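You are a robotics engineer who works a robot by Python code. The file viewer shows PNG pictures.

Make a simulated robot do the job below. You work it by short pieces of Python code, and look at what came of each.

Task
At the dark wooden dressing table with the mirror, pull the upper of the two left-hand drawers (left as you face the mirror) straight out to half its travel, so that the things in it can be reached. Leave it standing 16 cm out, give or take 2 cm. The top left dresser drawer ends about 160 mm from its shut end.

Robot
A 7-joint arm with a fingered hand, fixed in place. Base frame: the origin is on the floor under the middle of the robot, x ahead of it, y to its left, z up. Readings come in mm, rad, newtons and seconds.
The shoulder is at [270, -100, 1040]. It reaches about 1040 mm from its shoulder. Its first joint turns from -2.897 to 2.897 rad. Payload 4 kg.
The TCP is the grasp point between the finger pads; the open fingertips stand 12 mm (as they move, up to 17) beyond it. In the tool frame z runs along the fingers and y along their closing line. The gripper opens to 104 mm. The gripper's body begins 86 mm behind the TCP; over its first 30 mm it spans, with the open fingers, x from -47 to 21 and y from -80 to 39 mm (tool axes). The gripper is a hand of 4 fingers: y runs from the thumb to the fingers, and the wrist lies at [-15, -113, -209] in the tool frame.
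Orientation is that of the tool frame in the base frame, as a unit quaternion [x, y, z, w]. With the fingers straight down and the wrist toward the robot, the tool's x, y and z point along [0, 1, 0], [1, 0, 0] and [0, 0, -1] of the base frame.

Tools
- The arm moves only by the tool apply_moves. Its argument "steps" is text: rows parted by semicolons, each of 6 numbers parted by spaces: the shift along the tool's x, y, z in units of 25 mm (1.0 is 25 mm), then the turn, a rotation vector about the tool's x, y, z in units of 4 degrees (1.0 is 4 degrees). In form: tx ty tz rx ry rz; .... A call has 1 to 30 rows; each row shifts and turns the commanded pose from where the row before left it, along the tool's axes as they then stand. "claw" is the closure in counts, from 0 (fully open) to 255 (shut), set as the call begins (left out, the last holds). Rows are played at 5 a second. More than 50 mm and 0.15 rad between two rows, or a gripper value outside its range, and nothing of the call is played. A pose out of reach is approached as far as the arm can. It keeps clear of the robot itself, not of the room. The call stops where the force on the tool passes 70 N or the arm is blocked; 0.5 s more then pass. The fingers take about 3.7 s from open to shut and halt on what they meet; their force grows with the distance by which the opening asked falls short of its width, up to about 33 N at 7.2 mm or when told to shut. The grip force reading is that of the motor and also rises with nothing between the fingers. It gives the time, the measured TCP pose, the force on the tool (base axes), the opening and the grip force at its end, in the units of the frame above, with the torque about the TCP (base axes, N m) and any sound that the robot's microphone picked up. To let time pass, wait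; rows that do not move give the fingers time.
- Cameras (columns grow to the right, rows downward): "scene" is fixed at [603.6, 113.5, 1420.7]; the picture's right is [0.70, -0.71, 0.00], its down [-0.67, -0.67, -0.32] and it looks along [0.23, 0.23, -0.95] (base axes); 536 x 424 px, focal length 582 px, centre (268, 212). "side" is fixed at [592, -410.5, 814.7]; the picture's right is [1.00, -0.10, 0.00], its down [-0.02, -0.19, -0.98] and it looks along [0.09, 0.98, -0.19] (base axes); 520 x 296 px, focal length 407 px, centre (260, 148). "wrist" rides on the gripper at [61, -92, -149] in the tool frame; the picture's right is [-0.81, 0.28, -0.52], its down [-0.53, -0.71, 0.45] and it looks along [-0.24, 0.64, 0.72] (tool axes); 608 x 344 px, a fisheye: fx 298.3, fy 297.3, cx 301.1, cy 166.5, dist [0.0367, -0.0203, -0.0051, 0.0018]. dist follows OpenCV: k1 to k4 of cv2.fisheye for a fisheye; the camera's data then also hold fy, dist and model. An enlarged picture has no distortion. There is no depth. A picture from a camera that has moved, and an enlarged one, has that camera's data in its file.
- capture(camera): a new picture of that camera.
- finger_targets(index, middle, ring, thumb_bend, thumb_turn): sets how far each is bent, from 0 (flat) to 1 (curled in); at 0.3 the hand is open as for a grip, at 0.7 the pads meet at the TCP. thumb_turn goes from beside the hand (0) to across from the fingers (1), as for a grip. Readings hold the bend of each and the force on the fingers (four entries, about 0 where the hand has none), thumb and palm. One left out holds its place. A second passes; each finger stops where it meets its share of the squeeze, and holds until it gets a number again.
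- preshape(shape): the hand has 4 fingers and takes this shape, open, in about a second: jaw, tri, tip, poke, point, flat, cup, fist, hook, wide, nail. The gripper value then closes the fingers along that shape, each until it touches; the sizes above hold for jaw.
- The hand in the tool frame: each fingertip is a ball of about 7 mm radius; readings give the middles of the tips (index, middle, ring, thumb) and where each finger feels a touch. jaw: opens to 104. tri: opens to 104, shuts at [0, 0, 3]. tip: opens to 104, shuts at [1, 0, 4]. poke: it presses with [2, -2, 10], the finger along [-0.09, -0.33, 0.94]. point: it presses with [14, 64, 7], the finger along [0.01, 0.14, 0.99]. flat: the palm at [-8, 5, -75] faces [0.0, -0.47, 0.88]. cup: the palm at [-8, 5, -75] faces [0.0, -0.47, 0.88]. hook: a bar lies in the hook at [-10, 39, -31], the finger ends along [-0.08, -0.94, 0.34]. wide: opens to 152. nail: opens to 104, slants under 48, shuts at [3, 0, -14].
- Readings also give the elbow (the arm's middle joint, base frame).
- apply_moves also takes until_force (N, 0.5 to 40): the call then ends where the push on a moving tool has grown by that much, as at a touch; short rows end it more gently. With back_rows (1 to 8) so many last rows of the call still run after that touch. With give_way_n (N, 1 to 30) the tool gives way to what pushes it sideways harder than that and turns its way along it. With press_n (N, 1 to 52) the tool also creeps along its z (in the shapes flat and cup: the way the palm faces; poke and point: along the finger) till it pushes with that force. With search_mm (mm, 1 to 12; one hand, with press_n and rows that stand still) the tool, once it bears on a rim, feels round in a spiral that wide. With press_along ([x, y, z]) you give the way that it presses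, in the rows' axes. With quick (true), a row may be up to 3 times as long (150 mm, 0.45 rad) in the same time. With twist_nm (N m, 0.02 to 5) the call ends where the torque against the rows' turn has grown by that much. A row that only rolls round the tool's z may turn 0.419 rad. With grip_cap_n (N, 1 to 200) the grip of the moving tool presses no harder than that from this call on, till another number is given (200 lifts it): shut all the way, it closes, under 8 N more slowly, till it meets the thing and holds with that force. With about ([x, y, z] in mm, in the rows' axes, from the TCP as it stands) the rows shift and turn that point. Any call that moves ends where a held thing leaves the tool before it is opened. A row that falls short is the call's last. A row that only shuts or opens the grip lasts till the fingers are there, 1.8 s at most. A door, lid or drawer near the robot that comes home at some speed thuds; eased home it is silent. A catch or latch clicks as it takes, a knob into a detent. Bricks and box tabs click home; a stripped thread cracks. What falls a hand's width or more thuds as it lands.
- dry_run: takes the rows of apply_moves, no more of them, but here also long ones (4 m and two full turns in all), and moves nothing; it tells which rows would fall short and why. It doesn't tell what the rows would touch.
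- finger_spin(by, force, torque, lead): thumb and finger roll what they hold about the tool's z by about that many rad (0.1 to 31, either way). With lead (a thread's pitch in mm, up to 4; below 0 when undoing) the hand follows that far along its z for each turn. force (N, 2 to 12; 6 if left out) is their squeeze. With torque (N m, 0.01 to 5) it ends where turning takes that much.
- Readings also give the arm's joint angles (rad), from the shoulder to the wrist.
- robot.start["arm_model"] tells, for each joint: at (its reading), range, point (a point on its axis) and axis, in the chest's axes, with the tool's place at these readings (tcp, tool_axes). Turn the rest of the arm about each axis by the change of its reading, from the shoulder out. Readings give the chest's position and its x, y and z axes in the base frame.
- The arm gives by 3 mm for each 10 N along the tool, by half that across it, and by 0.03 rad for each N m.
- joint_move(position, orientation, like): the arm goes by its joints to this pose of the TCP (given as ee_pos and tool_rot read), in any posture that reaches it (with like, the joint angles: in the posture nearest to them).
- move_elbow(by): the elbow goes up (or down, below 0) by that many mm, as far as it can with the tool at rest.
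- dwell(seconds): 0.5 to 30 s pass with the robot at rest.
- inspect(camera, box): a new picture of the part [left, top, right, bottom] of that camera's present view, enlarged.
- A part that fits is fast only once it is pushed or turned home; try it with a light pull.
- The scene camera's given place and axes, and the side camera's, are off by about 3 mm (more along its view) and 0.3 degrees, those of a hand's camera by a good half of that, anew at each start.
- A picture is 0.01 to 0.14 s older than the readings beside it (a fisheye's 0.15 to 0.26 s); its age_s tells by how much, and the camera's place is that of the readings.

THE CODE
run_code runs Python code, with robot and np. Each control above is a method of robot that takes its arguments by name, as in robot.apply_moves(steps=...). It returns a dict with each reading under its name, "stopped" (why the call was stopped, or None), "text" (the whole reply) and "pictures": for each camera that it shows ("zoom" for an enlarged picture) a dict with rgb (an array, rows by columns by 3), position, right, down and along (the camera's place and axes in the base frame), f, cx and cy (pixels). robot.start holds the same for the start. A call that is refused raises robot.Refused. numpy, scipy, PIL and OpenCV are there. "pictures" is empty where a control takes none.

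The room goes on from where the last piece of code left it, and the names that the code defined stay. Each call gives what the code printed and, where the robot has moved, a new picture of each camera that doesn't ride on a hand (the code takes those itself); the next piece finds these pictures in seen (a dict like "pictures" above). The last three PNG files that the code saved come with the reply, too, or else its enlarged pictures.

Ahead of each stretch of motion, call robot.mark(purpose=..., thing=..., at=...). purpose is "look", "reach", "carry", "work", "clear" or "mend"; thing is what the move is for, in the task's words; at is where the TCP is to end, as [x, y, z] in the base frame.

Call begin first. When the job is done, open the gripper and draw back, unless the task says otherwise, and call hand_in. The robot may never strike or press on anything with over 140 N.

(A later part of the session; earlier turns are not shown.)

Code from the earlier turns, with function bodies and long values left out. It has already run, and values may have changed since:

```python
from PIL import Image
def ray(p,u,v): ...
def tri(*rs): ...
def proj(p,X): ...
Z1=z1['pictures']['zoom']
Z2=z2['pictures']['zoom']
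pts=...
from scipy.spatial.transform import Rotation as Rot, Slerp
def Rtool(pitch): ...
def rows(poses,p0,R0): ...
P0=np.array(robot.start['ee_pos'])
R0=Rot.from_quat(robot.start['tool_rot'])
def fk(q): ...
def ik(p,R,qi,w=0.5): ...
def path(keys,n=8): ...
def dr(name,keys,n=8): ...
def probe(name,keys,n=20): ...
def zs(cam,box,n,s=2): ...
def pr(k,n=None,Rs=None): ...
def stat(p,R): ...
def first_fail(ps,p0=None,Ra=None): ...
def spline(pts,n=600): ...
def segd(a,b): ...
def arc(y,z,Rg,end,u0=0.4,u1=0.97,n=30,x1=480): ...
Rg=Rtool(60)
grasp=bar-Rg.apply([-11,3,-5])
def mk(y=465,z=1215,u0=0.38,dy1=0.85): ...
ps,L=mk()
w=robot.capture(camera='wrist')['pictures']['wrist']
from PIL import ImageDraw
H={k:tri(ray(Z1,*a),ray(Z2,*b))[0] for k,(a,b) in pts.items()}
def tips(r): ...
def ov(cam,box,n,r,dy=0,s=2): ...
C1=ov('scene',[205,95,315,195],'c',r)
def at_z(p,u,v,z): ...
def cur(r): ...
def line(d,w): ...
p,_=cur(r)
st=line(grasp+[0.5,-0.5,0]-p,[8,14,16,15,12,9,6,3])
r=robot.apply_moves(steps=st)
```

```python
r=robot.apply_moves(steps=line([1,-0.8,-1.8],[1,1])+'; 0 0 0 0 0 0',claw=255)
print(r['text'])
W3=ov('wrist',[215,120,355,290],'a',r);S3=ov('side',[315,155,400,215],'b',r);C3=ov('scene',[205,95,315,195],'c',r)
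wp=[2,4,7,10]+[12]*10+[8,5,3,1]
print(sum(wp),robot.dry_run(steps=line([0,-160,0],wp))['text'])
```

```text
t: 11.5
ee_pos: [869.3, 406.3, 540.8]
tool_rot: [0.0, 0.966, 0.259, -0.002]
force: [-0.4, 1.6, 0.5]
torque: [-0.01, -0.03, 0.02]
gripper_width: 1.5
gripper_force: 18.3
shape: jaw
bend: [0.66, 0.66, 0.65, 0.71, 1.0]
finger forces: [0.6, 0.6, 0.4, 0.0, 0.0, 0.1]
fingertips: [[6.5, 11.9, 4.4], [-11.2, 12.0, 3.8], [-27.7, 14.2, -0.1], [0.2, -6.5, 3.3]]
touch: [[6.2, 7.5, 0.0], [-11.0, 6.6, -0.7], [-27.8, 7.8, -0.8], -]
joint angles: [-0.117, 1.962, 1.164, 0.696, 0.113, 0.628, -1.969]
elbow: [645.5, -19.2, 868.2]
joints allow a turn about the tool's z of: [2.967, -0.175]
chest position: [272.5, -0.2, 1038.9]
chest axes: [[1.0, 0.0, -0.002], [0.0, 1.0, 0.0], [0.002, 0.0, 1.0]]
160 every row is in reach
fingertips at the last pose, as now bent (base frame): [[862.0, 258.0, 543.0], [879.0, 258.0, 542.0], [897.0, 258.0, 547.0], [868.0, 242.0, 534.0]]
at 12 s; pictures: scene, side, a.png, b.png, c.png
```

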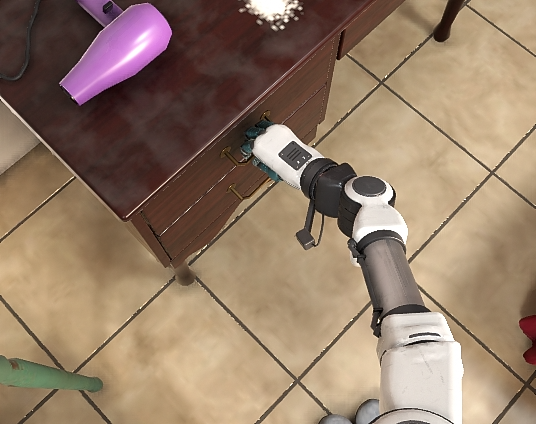

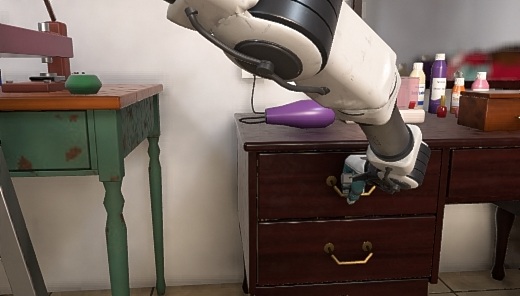

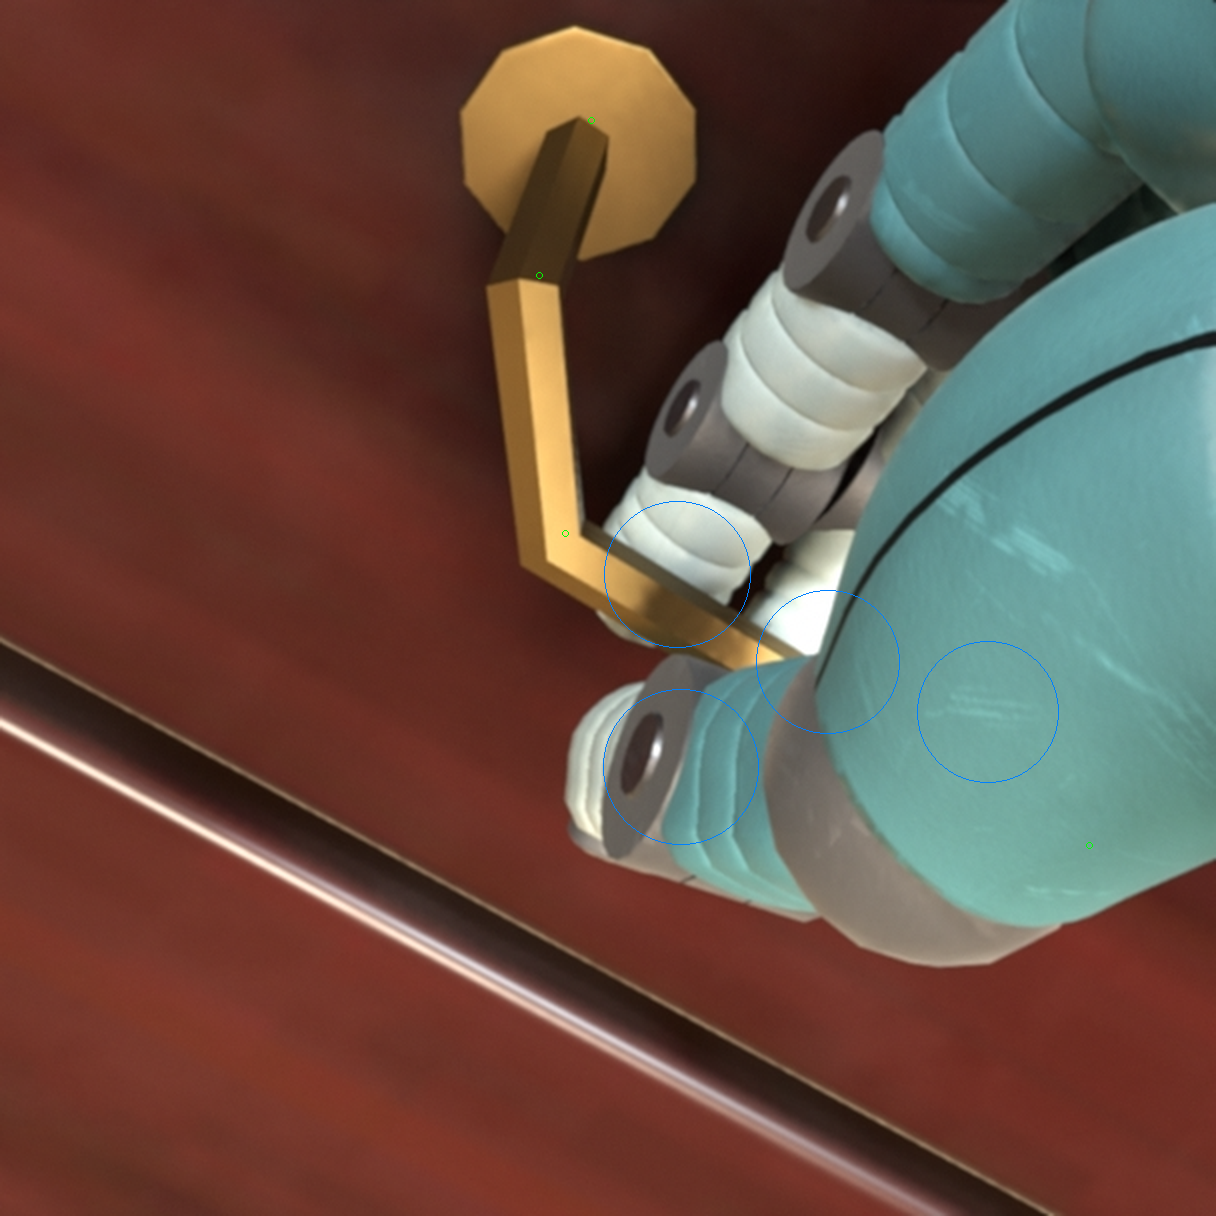

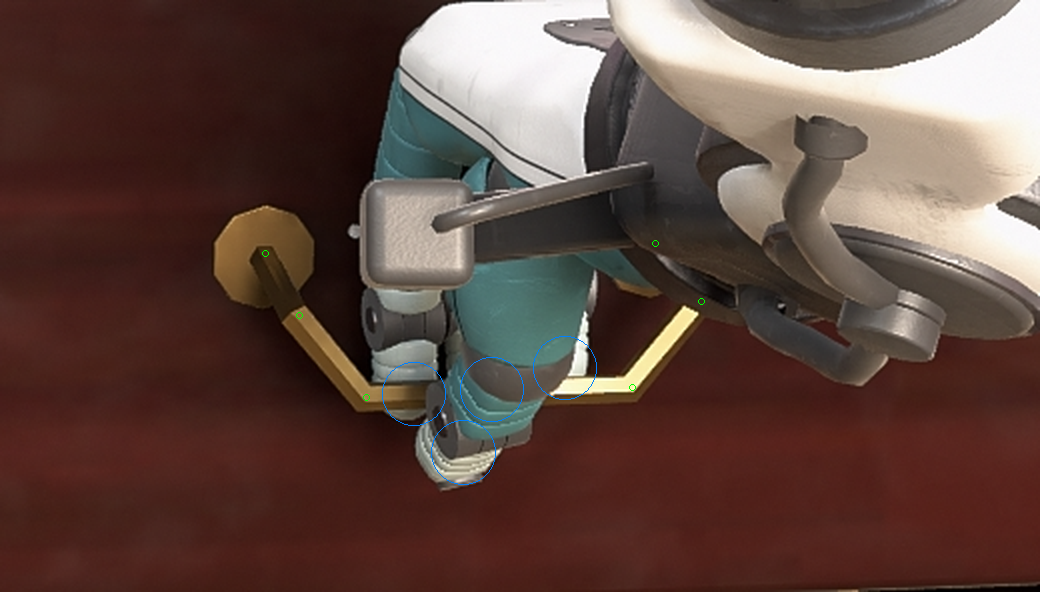

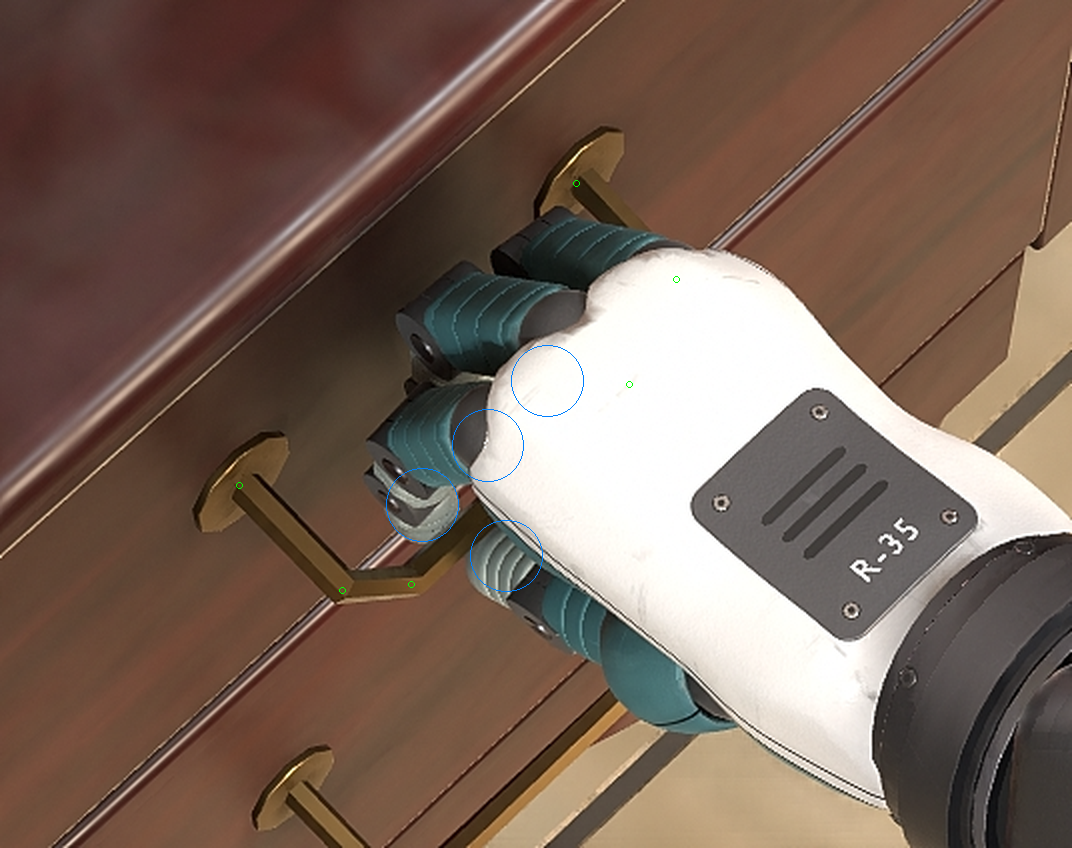

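```python
r=robot.dwell(seconds=0.5);print(r['text'])
```

```text
t: 12.0
ee_pos: [868.2, 407.1, 534.5]
tool_rot: [0.0, 0.967, 0.257, -0.004]
force: [1.1, 0.9, -6.7]
mean force: [1.12, 2.61, -3.05]
torque: [-0.04, 0.02, 0.01]
gripper_width: 1.2
gripper_force: 32.8
shape: jaw
bend: [0.71, 0.71, 0.7, 0.73, 1.0]
finger forces: [16.7, 5.7, 1.9, 0.0, 29.0, 0.0]
fingertips: [[7.0, 6.1, 3.0], [-10.6, 4.6, 1.5], [-27.0, 10.1, -1.2], [0.0, -0.1, 0.2]]
touch: [[5.8, 6.1, -3.1], [-8.2, 4.4, -1.4], [-27.6, 7.1, -6.0], [1.0, 1.7, -3.7]]
joint angles: [-0.122, 1.969, 1.164, 0.684, 0.113, 0.632, -1.97]
elbow: [650.2, -15.4, 860.8]
chest position: [273.1, -0.8, 1037.7]
chest axes: [[1.0, 0.0, -0.0025], [0.0, 1.0, -0.0004], [0.0025, 0.0004, 1.0]]
at 12 s; pictures: scene, side
```

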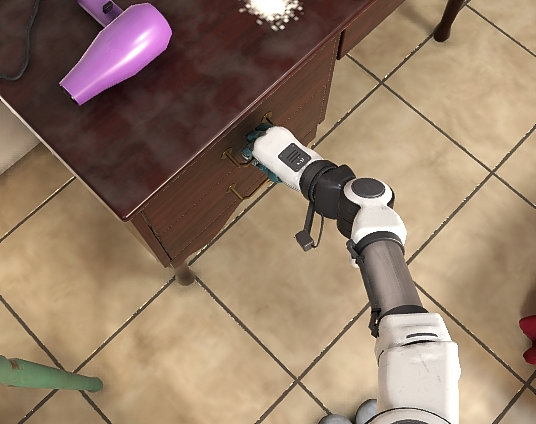

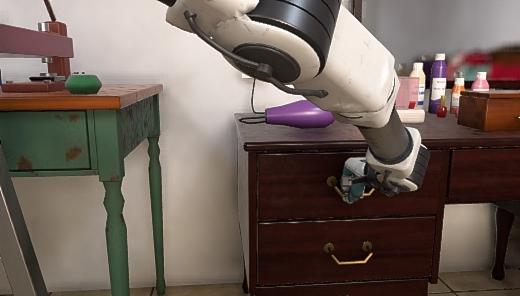

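```python
W3=ov('wrist',[215,120,355,290],'a',r);S3=ov('side',[315,155,400,215],'b',r);C3=ov('scene',[205,95,315,195],'c',r)
```

```text
at 12 s; pictures: a.png, b.png, c.png
```

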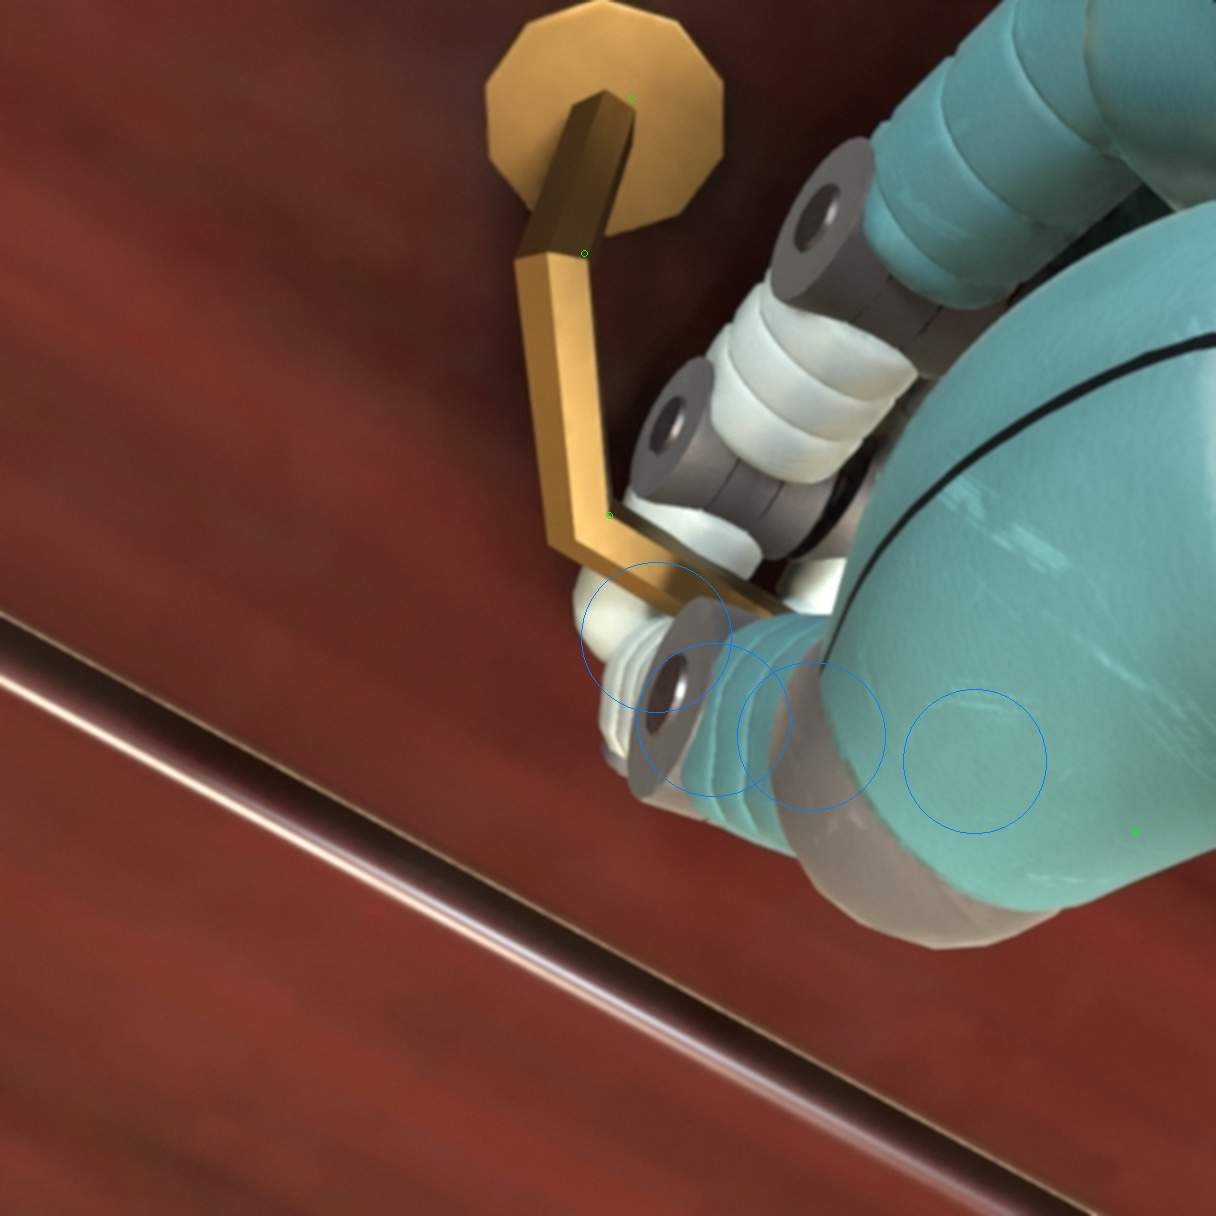

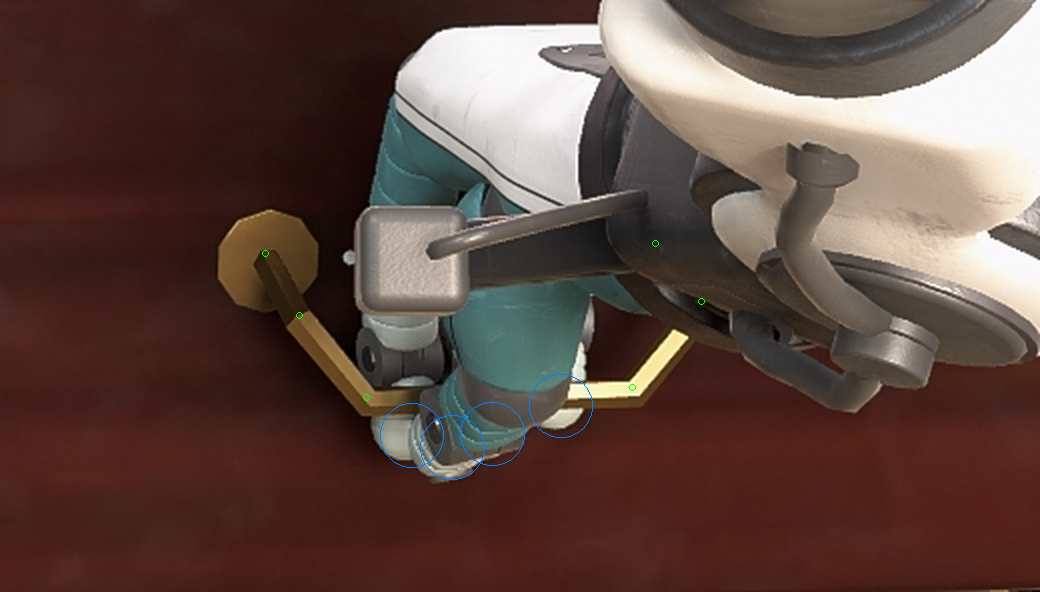

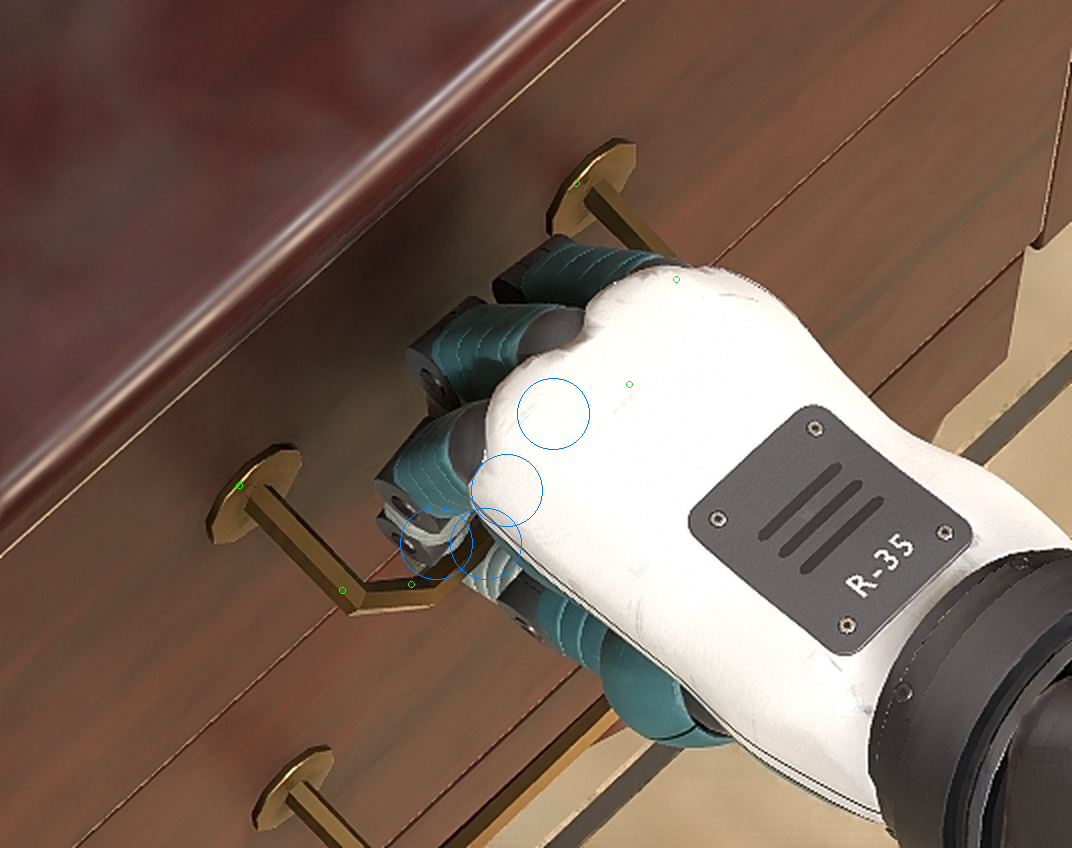

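```python
p,_=cur(r);d=np.array([0,-158,-1.0])
robot.mark(purpose='work',thing='top left dresser drawer',at=[float(v) for v in p+d])
r=robot.apply_moves(steps=line(d,wp));print(r['text'])
W4=ov('wrist',[215,120,355,290],'a',r,-160);S4=ov('side',[345,170,445,240],'b',r,-160);C4=ov('scene',[275,160,385,270],'c',r,-160)
```

```text
t: 15.9
ee_pos: [868.7, 249.1, 534.1]
tool_rot: [-0.001, 0.966, 0.259, -0.004]
force: [-1.7, 3.5, -5.2]
torque: [-0.05, 0.03, 0.02]
gripper_width: 0.6
gripper_force: 32.7
shape: jaw
bend: [0.71, 0.72, 0.7, 0.74, 1.0]
finger forces: [0.0, 0.0, 3.1, 0.1, 32.1, 0.0]
fingertips: [[7.0, 6.1, 3.0], [-10.2, 4.4, 0.6], [-27.5, 8.8, -1.8], [0.5, -0.2, 1.1]]
touch: [-, -, [-27.9, 6.2, -6.7], [0.8, 2.3, -2.6]]
joint angles: [0.264, 1.922, 1.07, 1.037, 0.054, 0.628, -2.042]
elbow: [655.7, -170.2, 876.7]
joints allow a turn about the tool's z of: [4.189, -0.873]
chest position: [271.1, -1.5, 1039.1]
chest axes: [[1.0, 0.0, -0.0024], [0.0, 1.0, 0.0004], [0.0024, -0.0004, 1.0]]
at 16 s; pictures: scene, side, a.png, b.png, c.png
```

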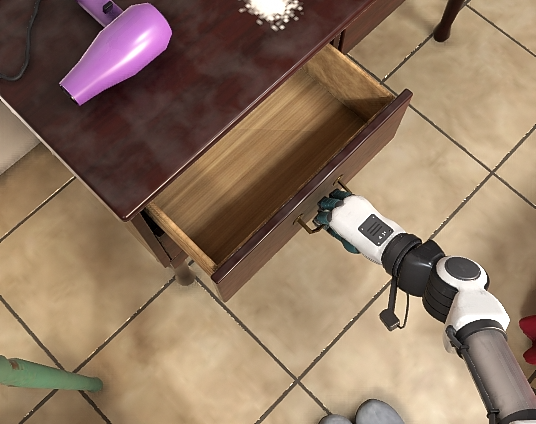

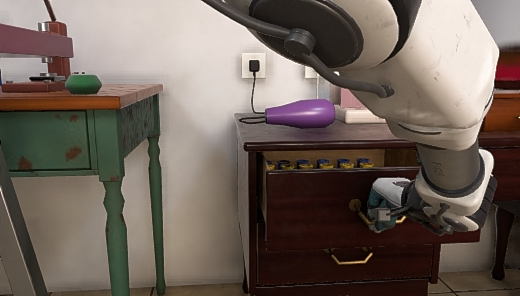

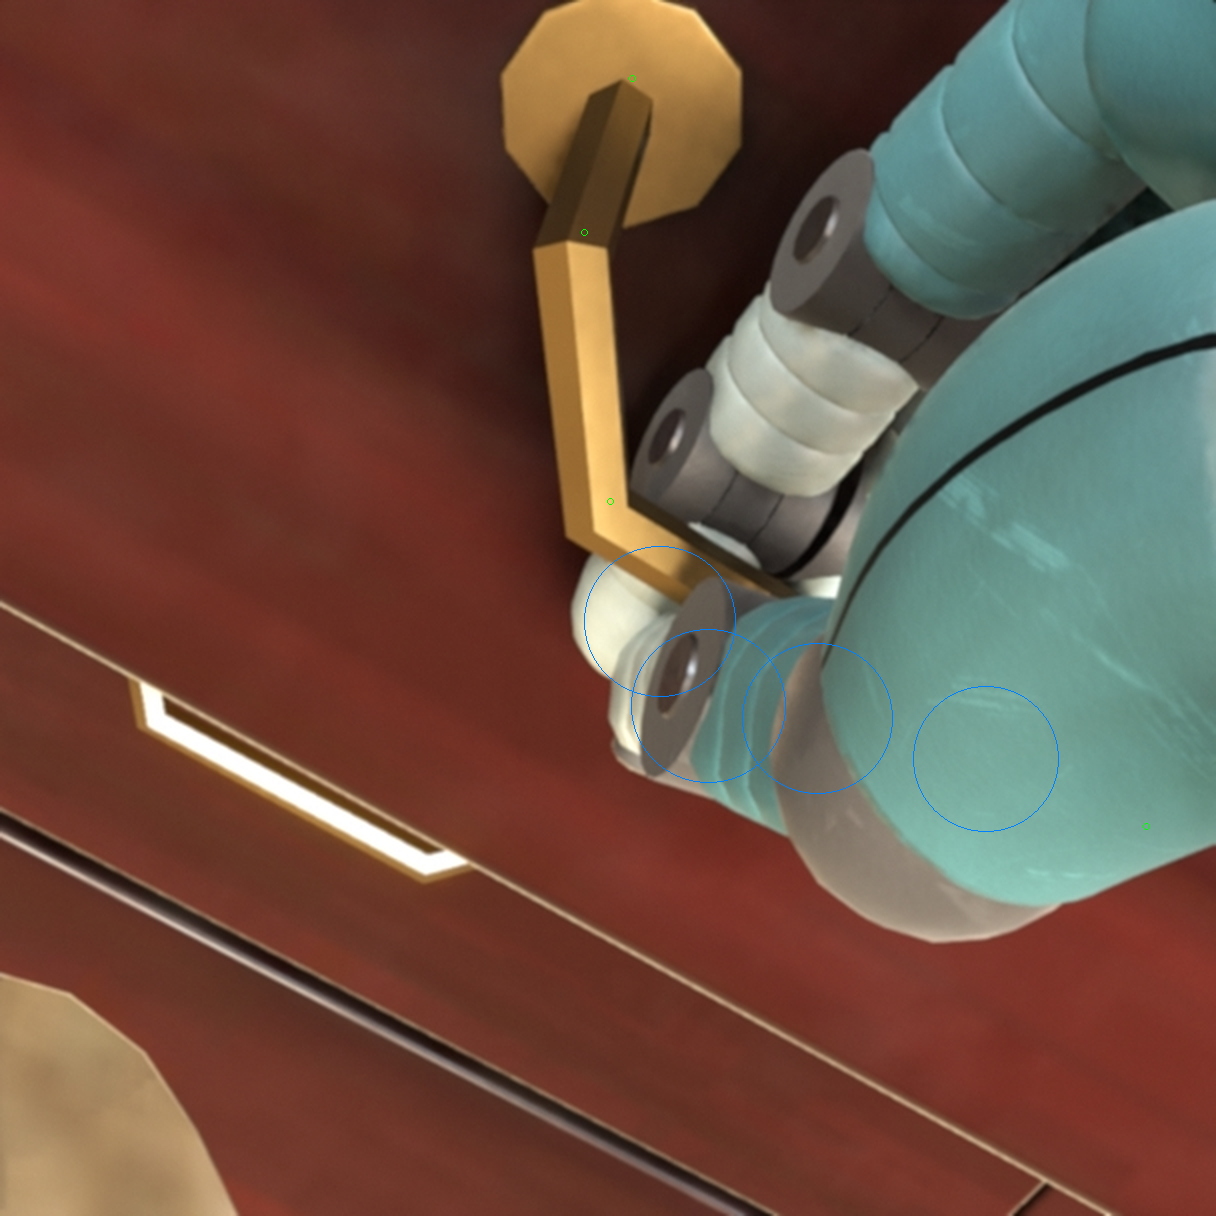

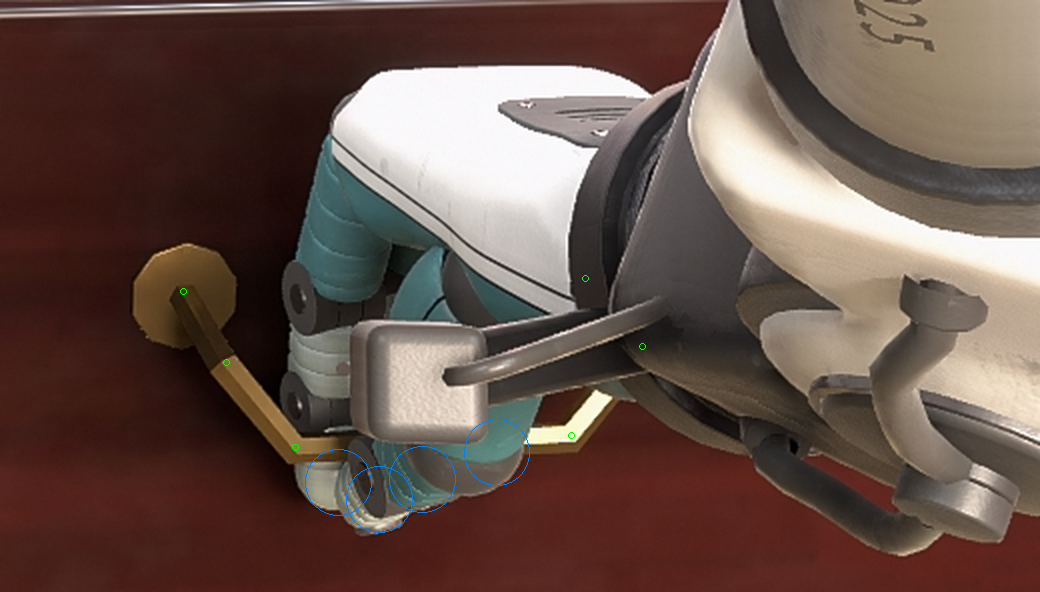

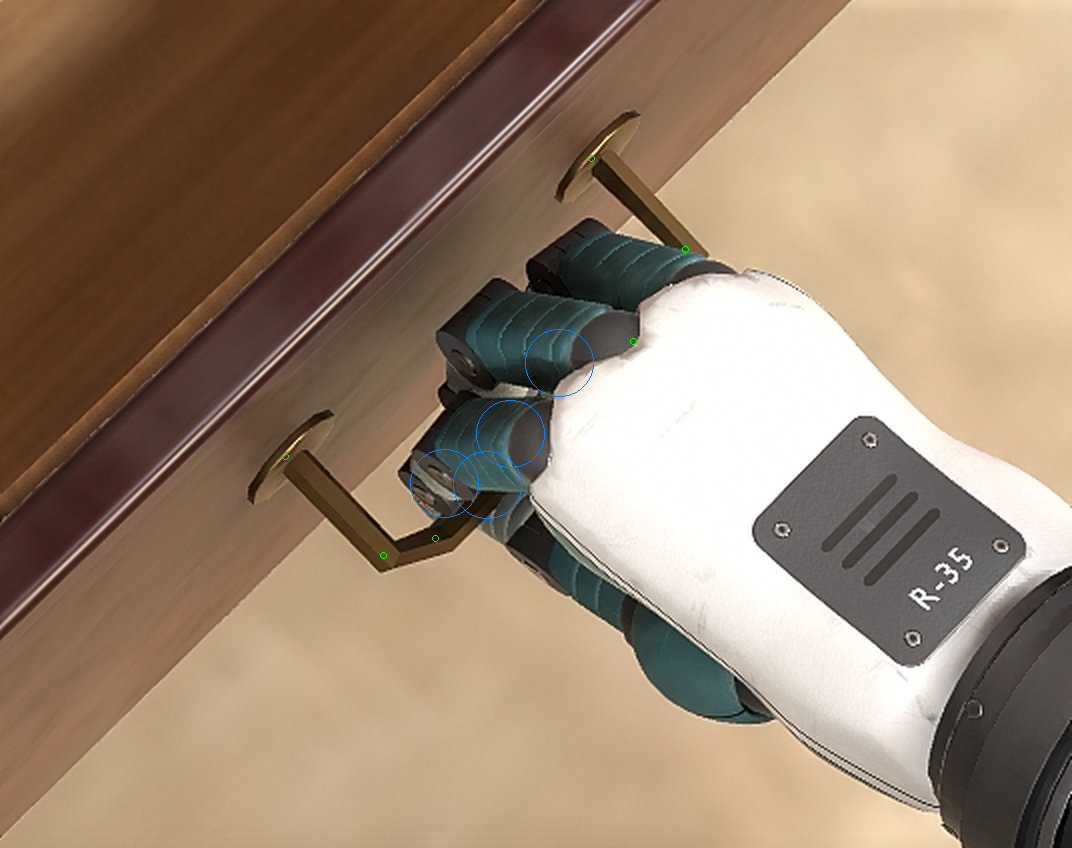

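```python
p,_=cur(r)
end=p+np.array([-15,-105,150])
robot.mark(purpose='clear',thing='handle of the top left dresser drawer',at=[float(v) for v in end])
def rel(ds): return rows([(np.array(x,float),Rg) for x in np.cumsum(ds,axis=0)],np.zeros(3),Rg)
s1=[[0,0,0],[0,0,0],[0,-1.5,0.5],[0,-2,1],[0,-2.5,2]]
s2=[[0,-0.5,5],[0,-1.5,10],[0,-4,14],[0,-8,17]]
s3=[[-2,-14,18],[-4,-22,26],[-4,-24,27],[-3,-17,19],[-2,-8,10.5]]
print(robot.dry_run(steps=rel(s1+s2+s3))['text'])
r=robot.apply_moves(steps=rel(s1),claw=203);print(r['text'])
if r['stopped'] is None and r['gripper_width']>16 and max(r['finger forces'])<2:
    r=robot.apply_moves(steps=rel(s2));print(r['text'])
    if r['stopped'] is None and max(r['finger forces'])<1:
        r=robot.apply_moves(steps=rel(s3),claw=0);print(r['text'])
```

```text
every row is in reach
fingertips at the last pose, as now bent (base frame): [[847.0, 149.0, 690.0], [864.0, 146.0, 691.0], [882.0, 149.0, 694.0], [854.0, 143.0, 689.0]]
t: 19.2
ee_pos: [866.4, 240.4, 541.1]
tool_rot: [0.0, 0.966, 0.26, -0.003]
force: [-0.1, 0.9, 0.9]
torque: [0.01, -0.01, 0.02]
gripper_width: 22.9
gripper_force: 0.0
shape: jaw
bend: [0.61, 0.61, 0.62, 0.6, 1.0]
finger forces: [0.9, 0.7, 0.2, 0.1, 0.0, 0.0]
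fingertips: [[6.5, 18.3, 4.0], [-10.9, 19.0, 3.9], [-26.5, 18.0, 0.3], [0.3, -19.0, 3.6]]
touch: [[5.4, 11.6, 3.4], [-10.9, 12.2, 3.8], -, -]
joint angles: [0.291, 1.904, 1.063, 1.079, 0.052, 0.616, -2.039]
elbow: [657.9, -180.6, 882.7]
joints allow a turn about the tool's z of: [4.189, -1.047]
chest position: [270.7, -1.7, 1039.3]
chest axes: [[1.0, 0.0001, -0.002], [-0.0001, 1.0, 0.0007], [0.002, -0.0007, 1.0]]
t: 20.6
ee_pos: [866.4, 228.8, 587.8]
tool_rot: [0.0, 0.966, 0.26, -0.002]
force: [0.0, -0.2, 1.1]
torque: [0.02, 0.01, -0.04]
gripper_width: 23.7
gripper_force: 0.0
shape: jaw
bend: [0.62, 0.62, 0.62, 0.6, 1.0]
finger forces: [0.0, 0.0, 0.1, 0.1, 0.0, 0.0]
fingertips: [[6.5, 18.3, 4.0], [-10.7, 18.2, 3.7], [-26.5, 18.0, 0.3], [0.3, -19.0, 3.6]]
joint angles: [0.353, 1.815, 1.052, 1.213, 0.056, 0.574, -1.993]
elbow: [668.3, -208.7, 918.2]
joints allow a turn about the tool's z of: [6.283, -1.745]
chest position: [270.7, -1.8, 1039.3]
chest axes: [[1.0, 0.0001, -0.002], [-0.0001, 1.0, 0.0008], [0.002, -0.0008, 1.0]]
t: 22.6
ee_pos: [853.6, 143.8, 687.9]
tool_rot: [0.0, 0.966, 0.26, -0.002]
force: [0.1, 0.3, 0.4]
torque: [-0.03, -0.01, -0.01]
gripper_width: 97.6
gripper_force: 0.0
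shape: jaw
bend: [0.31, 0.3, 0.3, 0.34, 0.98]
finger forces: [0.1, 0.0, 0.1, 0.0, 0.0, 0.0]
fingertips: [[5.5, 57.4, 3.7], [-10.2, 58.3, 3.4], [-26.4, 60.1, 0.4], [0.2, -60.6, 0.7]]
joint angles: [0.569, 1.609, 1.047, 1.501, 0.061, 0.574, -1.922]
elbow: [643.0, -296.7, 1005.0]
joints allow a turn about the tool's z of: [6.283, -2.269]
chest position: [272.4, -0.4, 1038.1]
chest axes: [[1.0, -0.0001, -0.002], [0.0001, 1.0, 0.0011], [0.002, -0.0011, 1.0]]
at 23 s; pictures: scene, side
```

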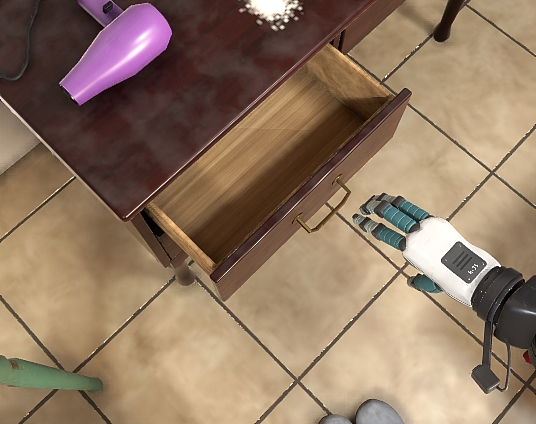

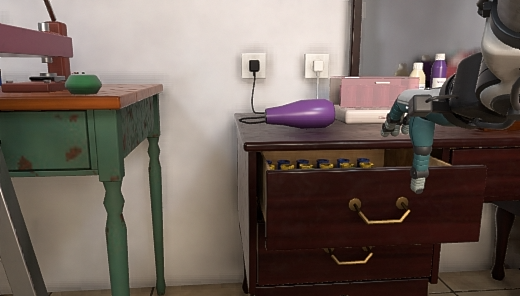

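```python
S5=ov('side',[335,175,435,240],'b',r,-160);C5=ov('scene',[270,150,380,260],'c',r,-160)
_=zs('side',[240,120,420,220],'a')
print('px per mm (scene, as shown)',np.linalg.norm(proj(C5,H['Llow']+[0,-161,0])-proj(C5,H['Llow']+[0,-160,0]))*2)
```

```text
px per mm (scene, as shown) 4.876696706269339
at 27 s; pictures: b.png, c.png, a.png
```

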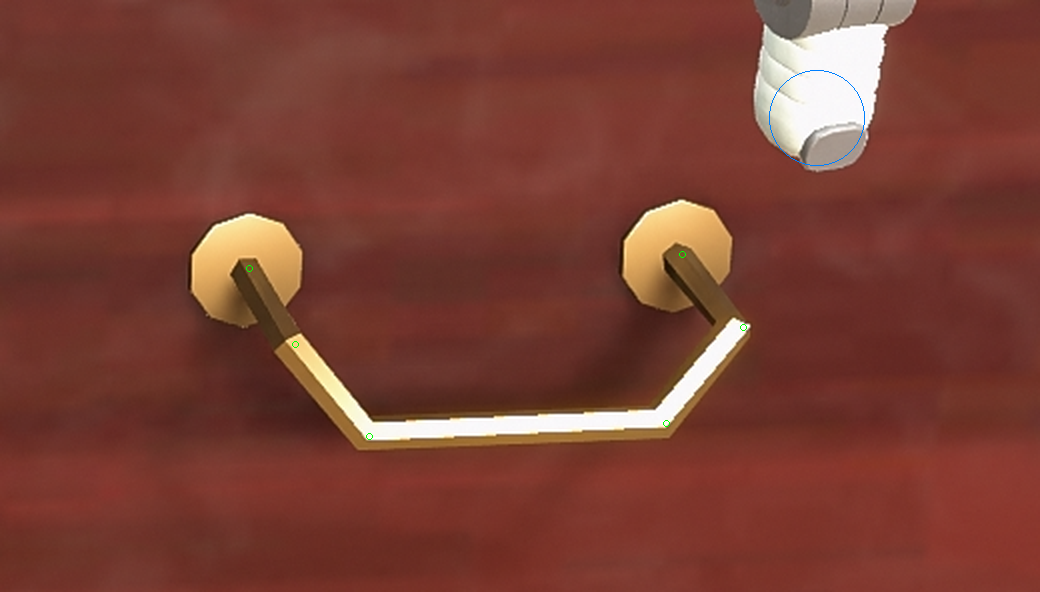

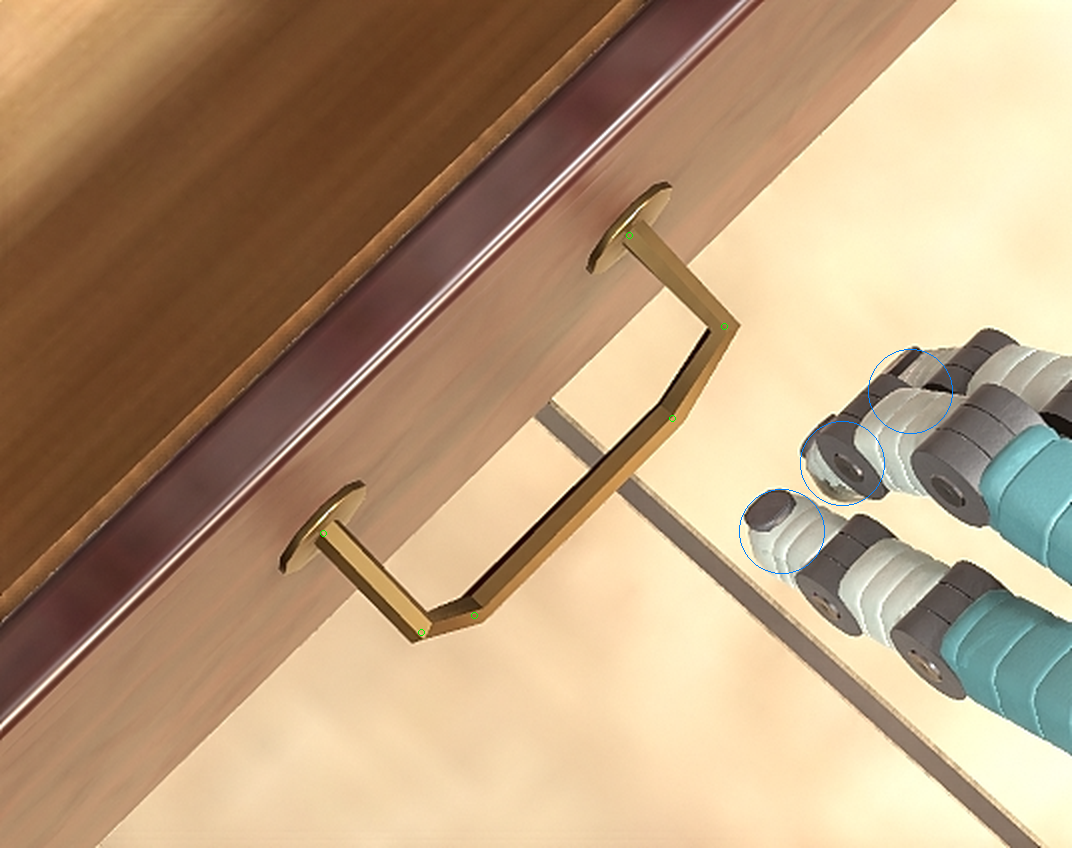

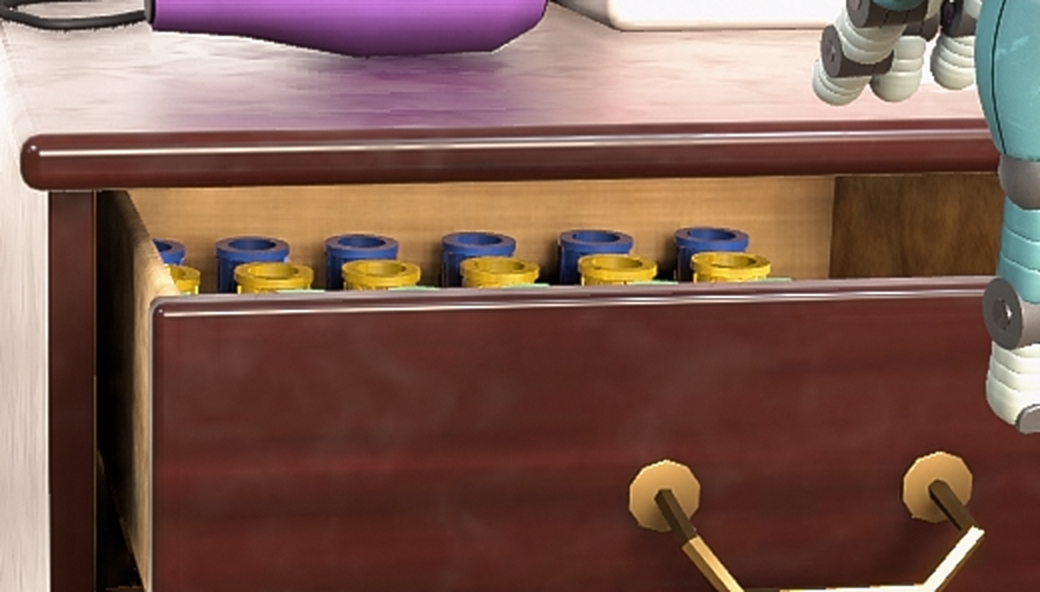

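Request:
hand_in()

```text
Handed in.
```

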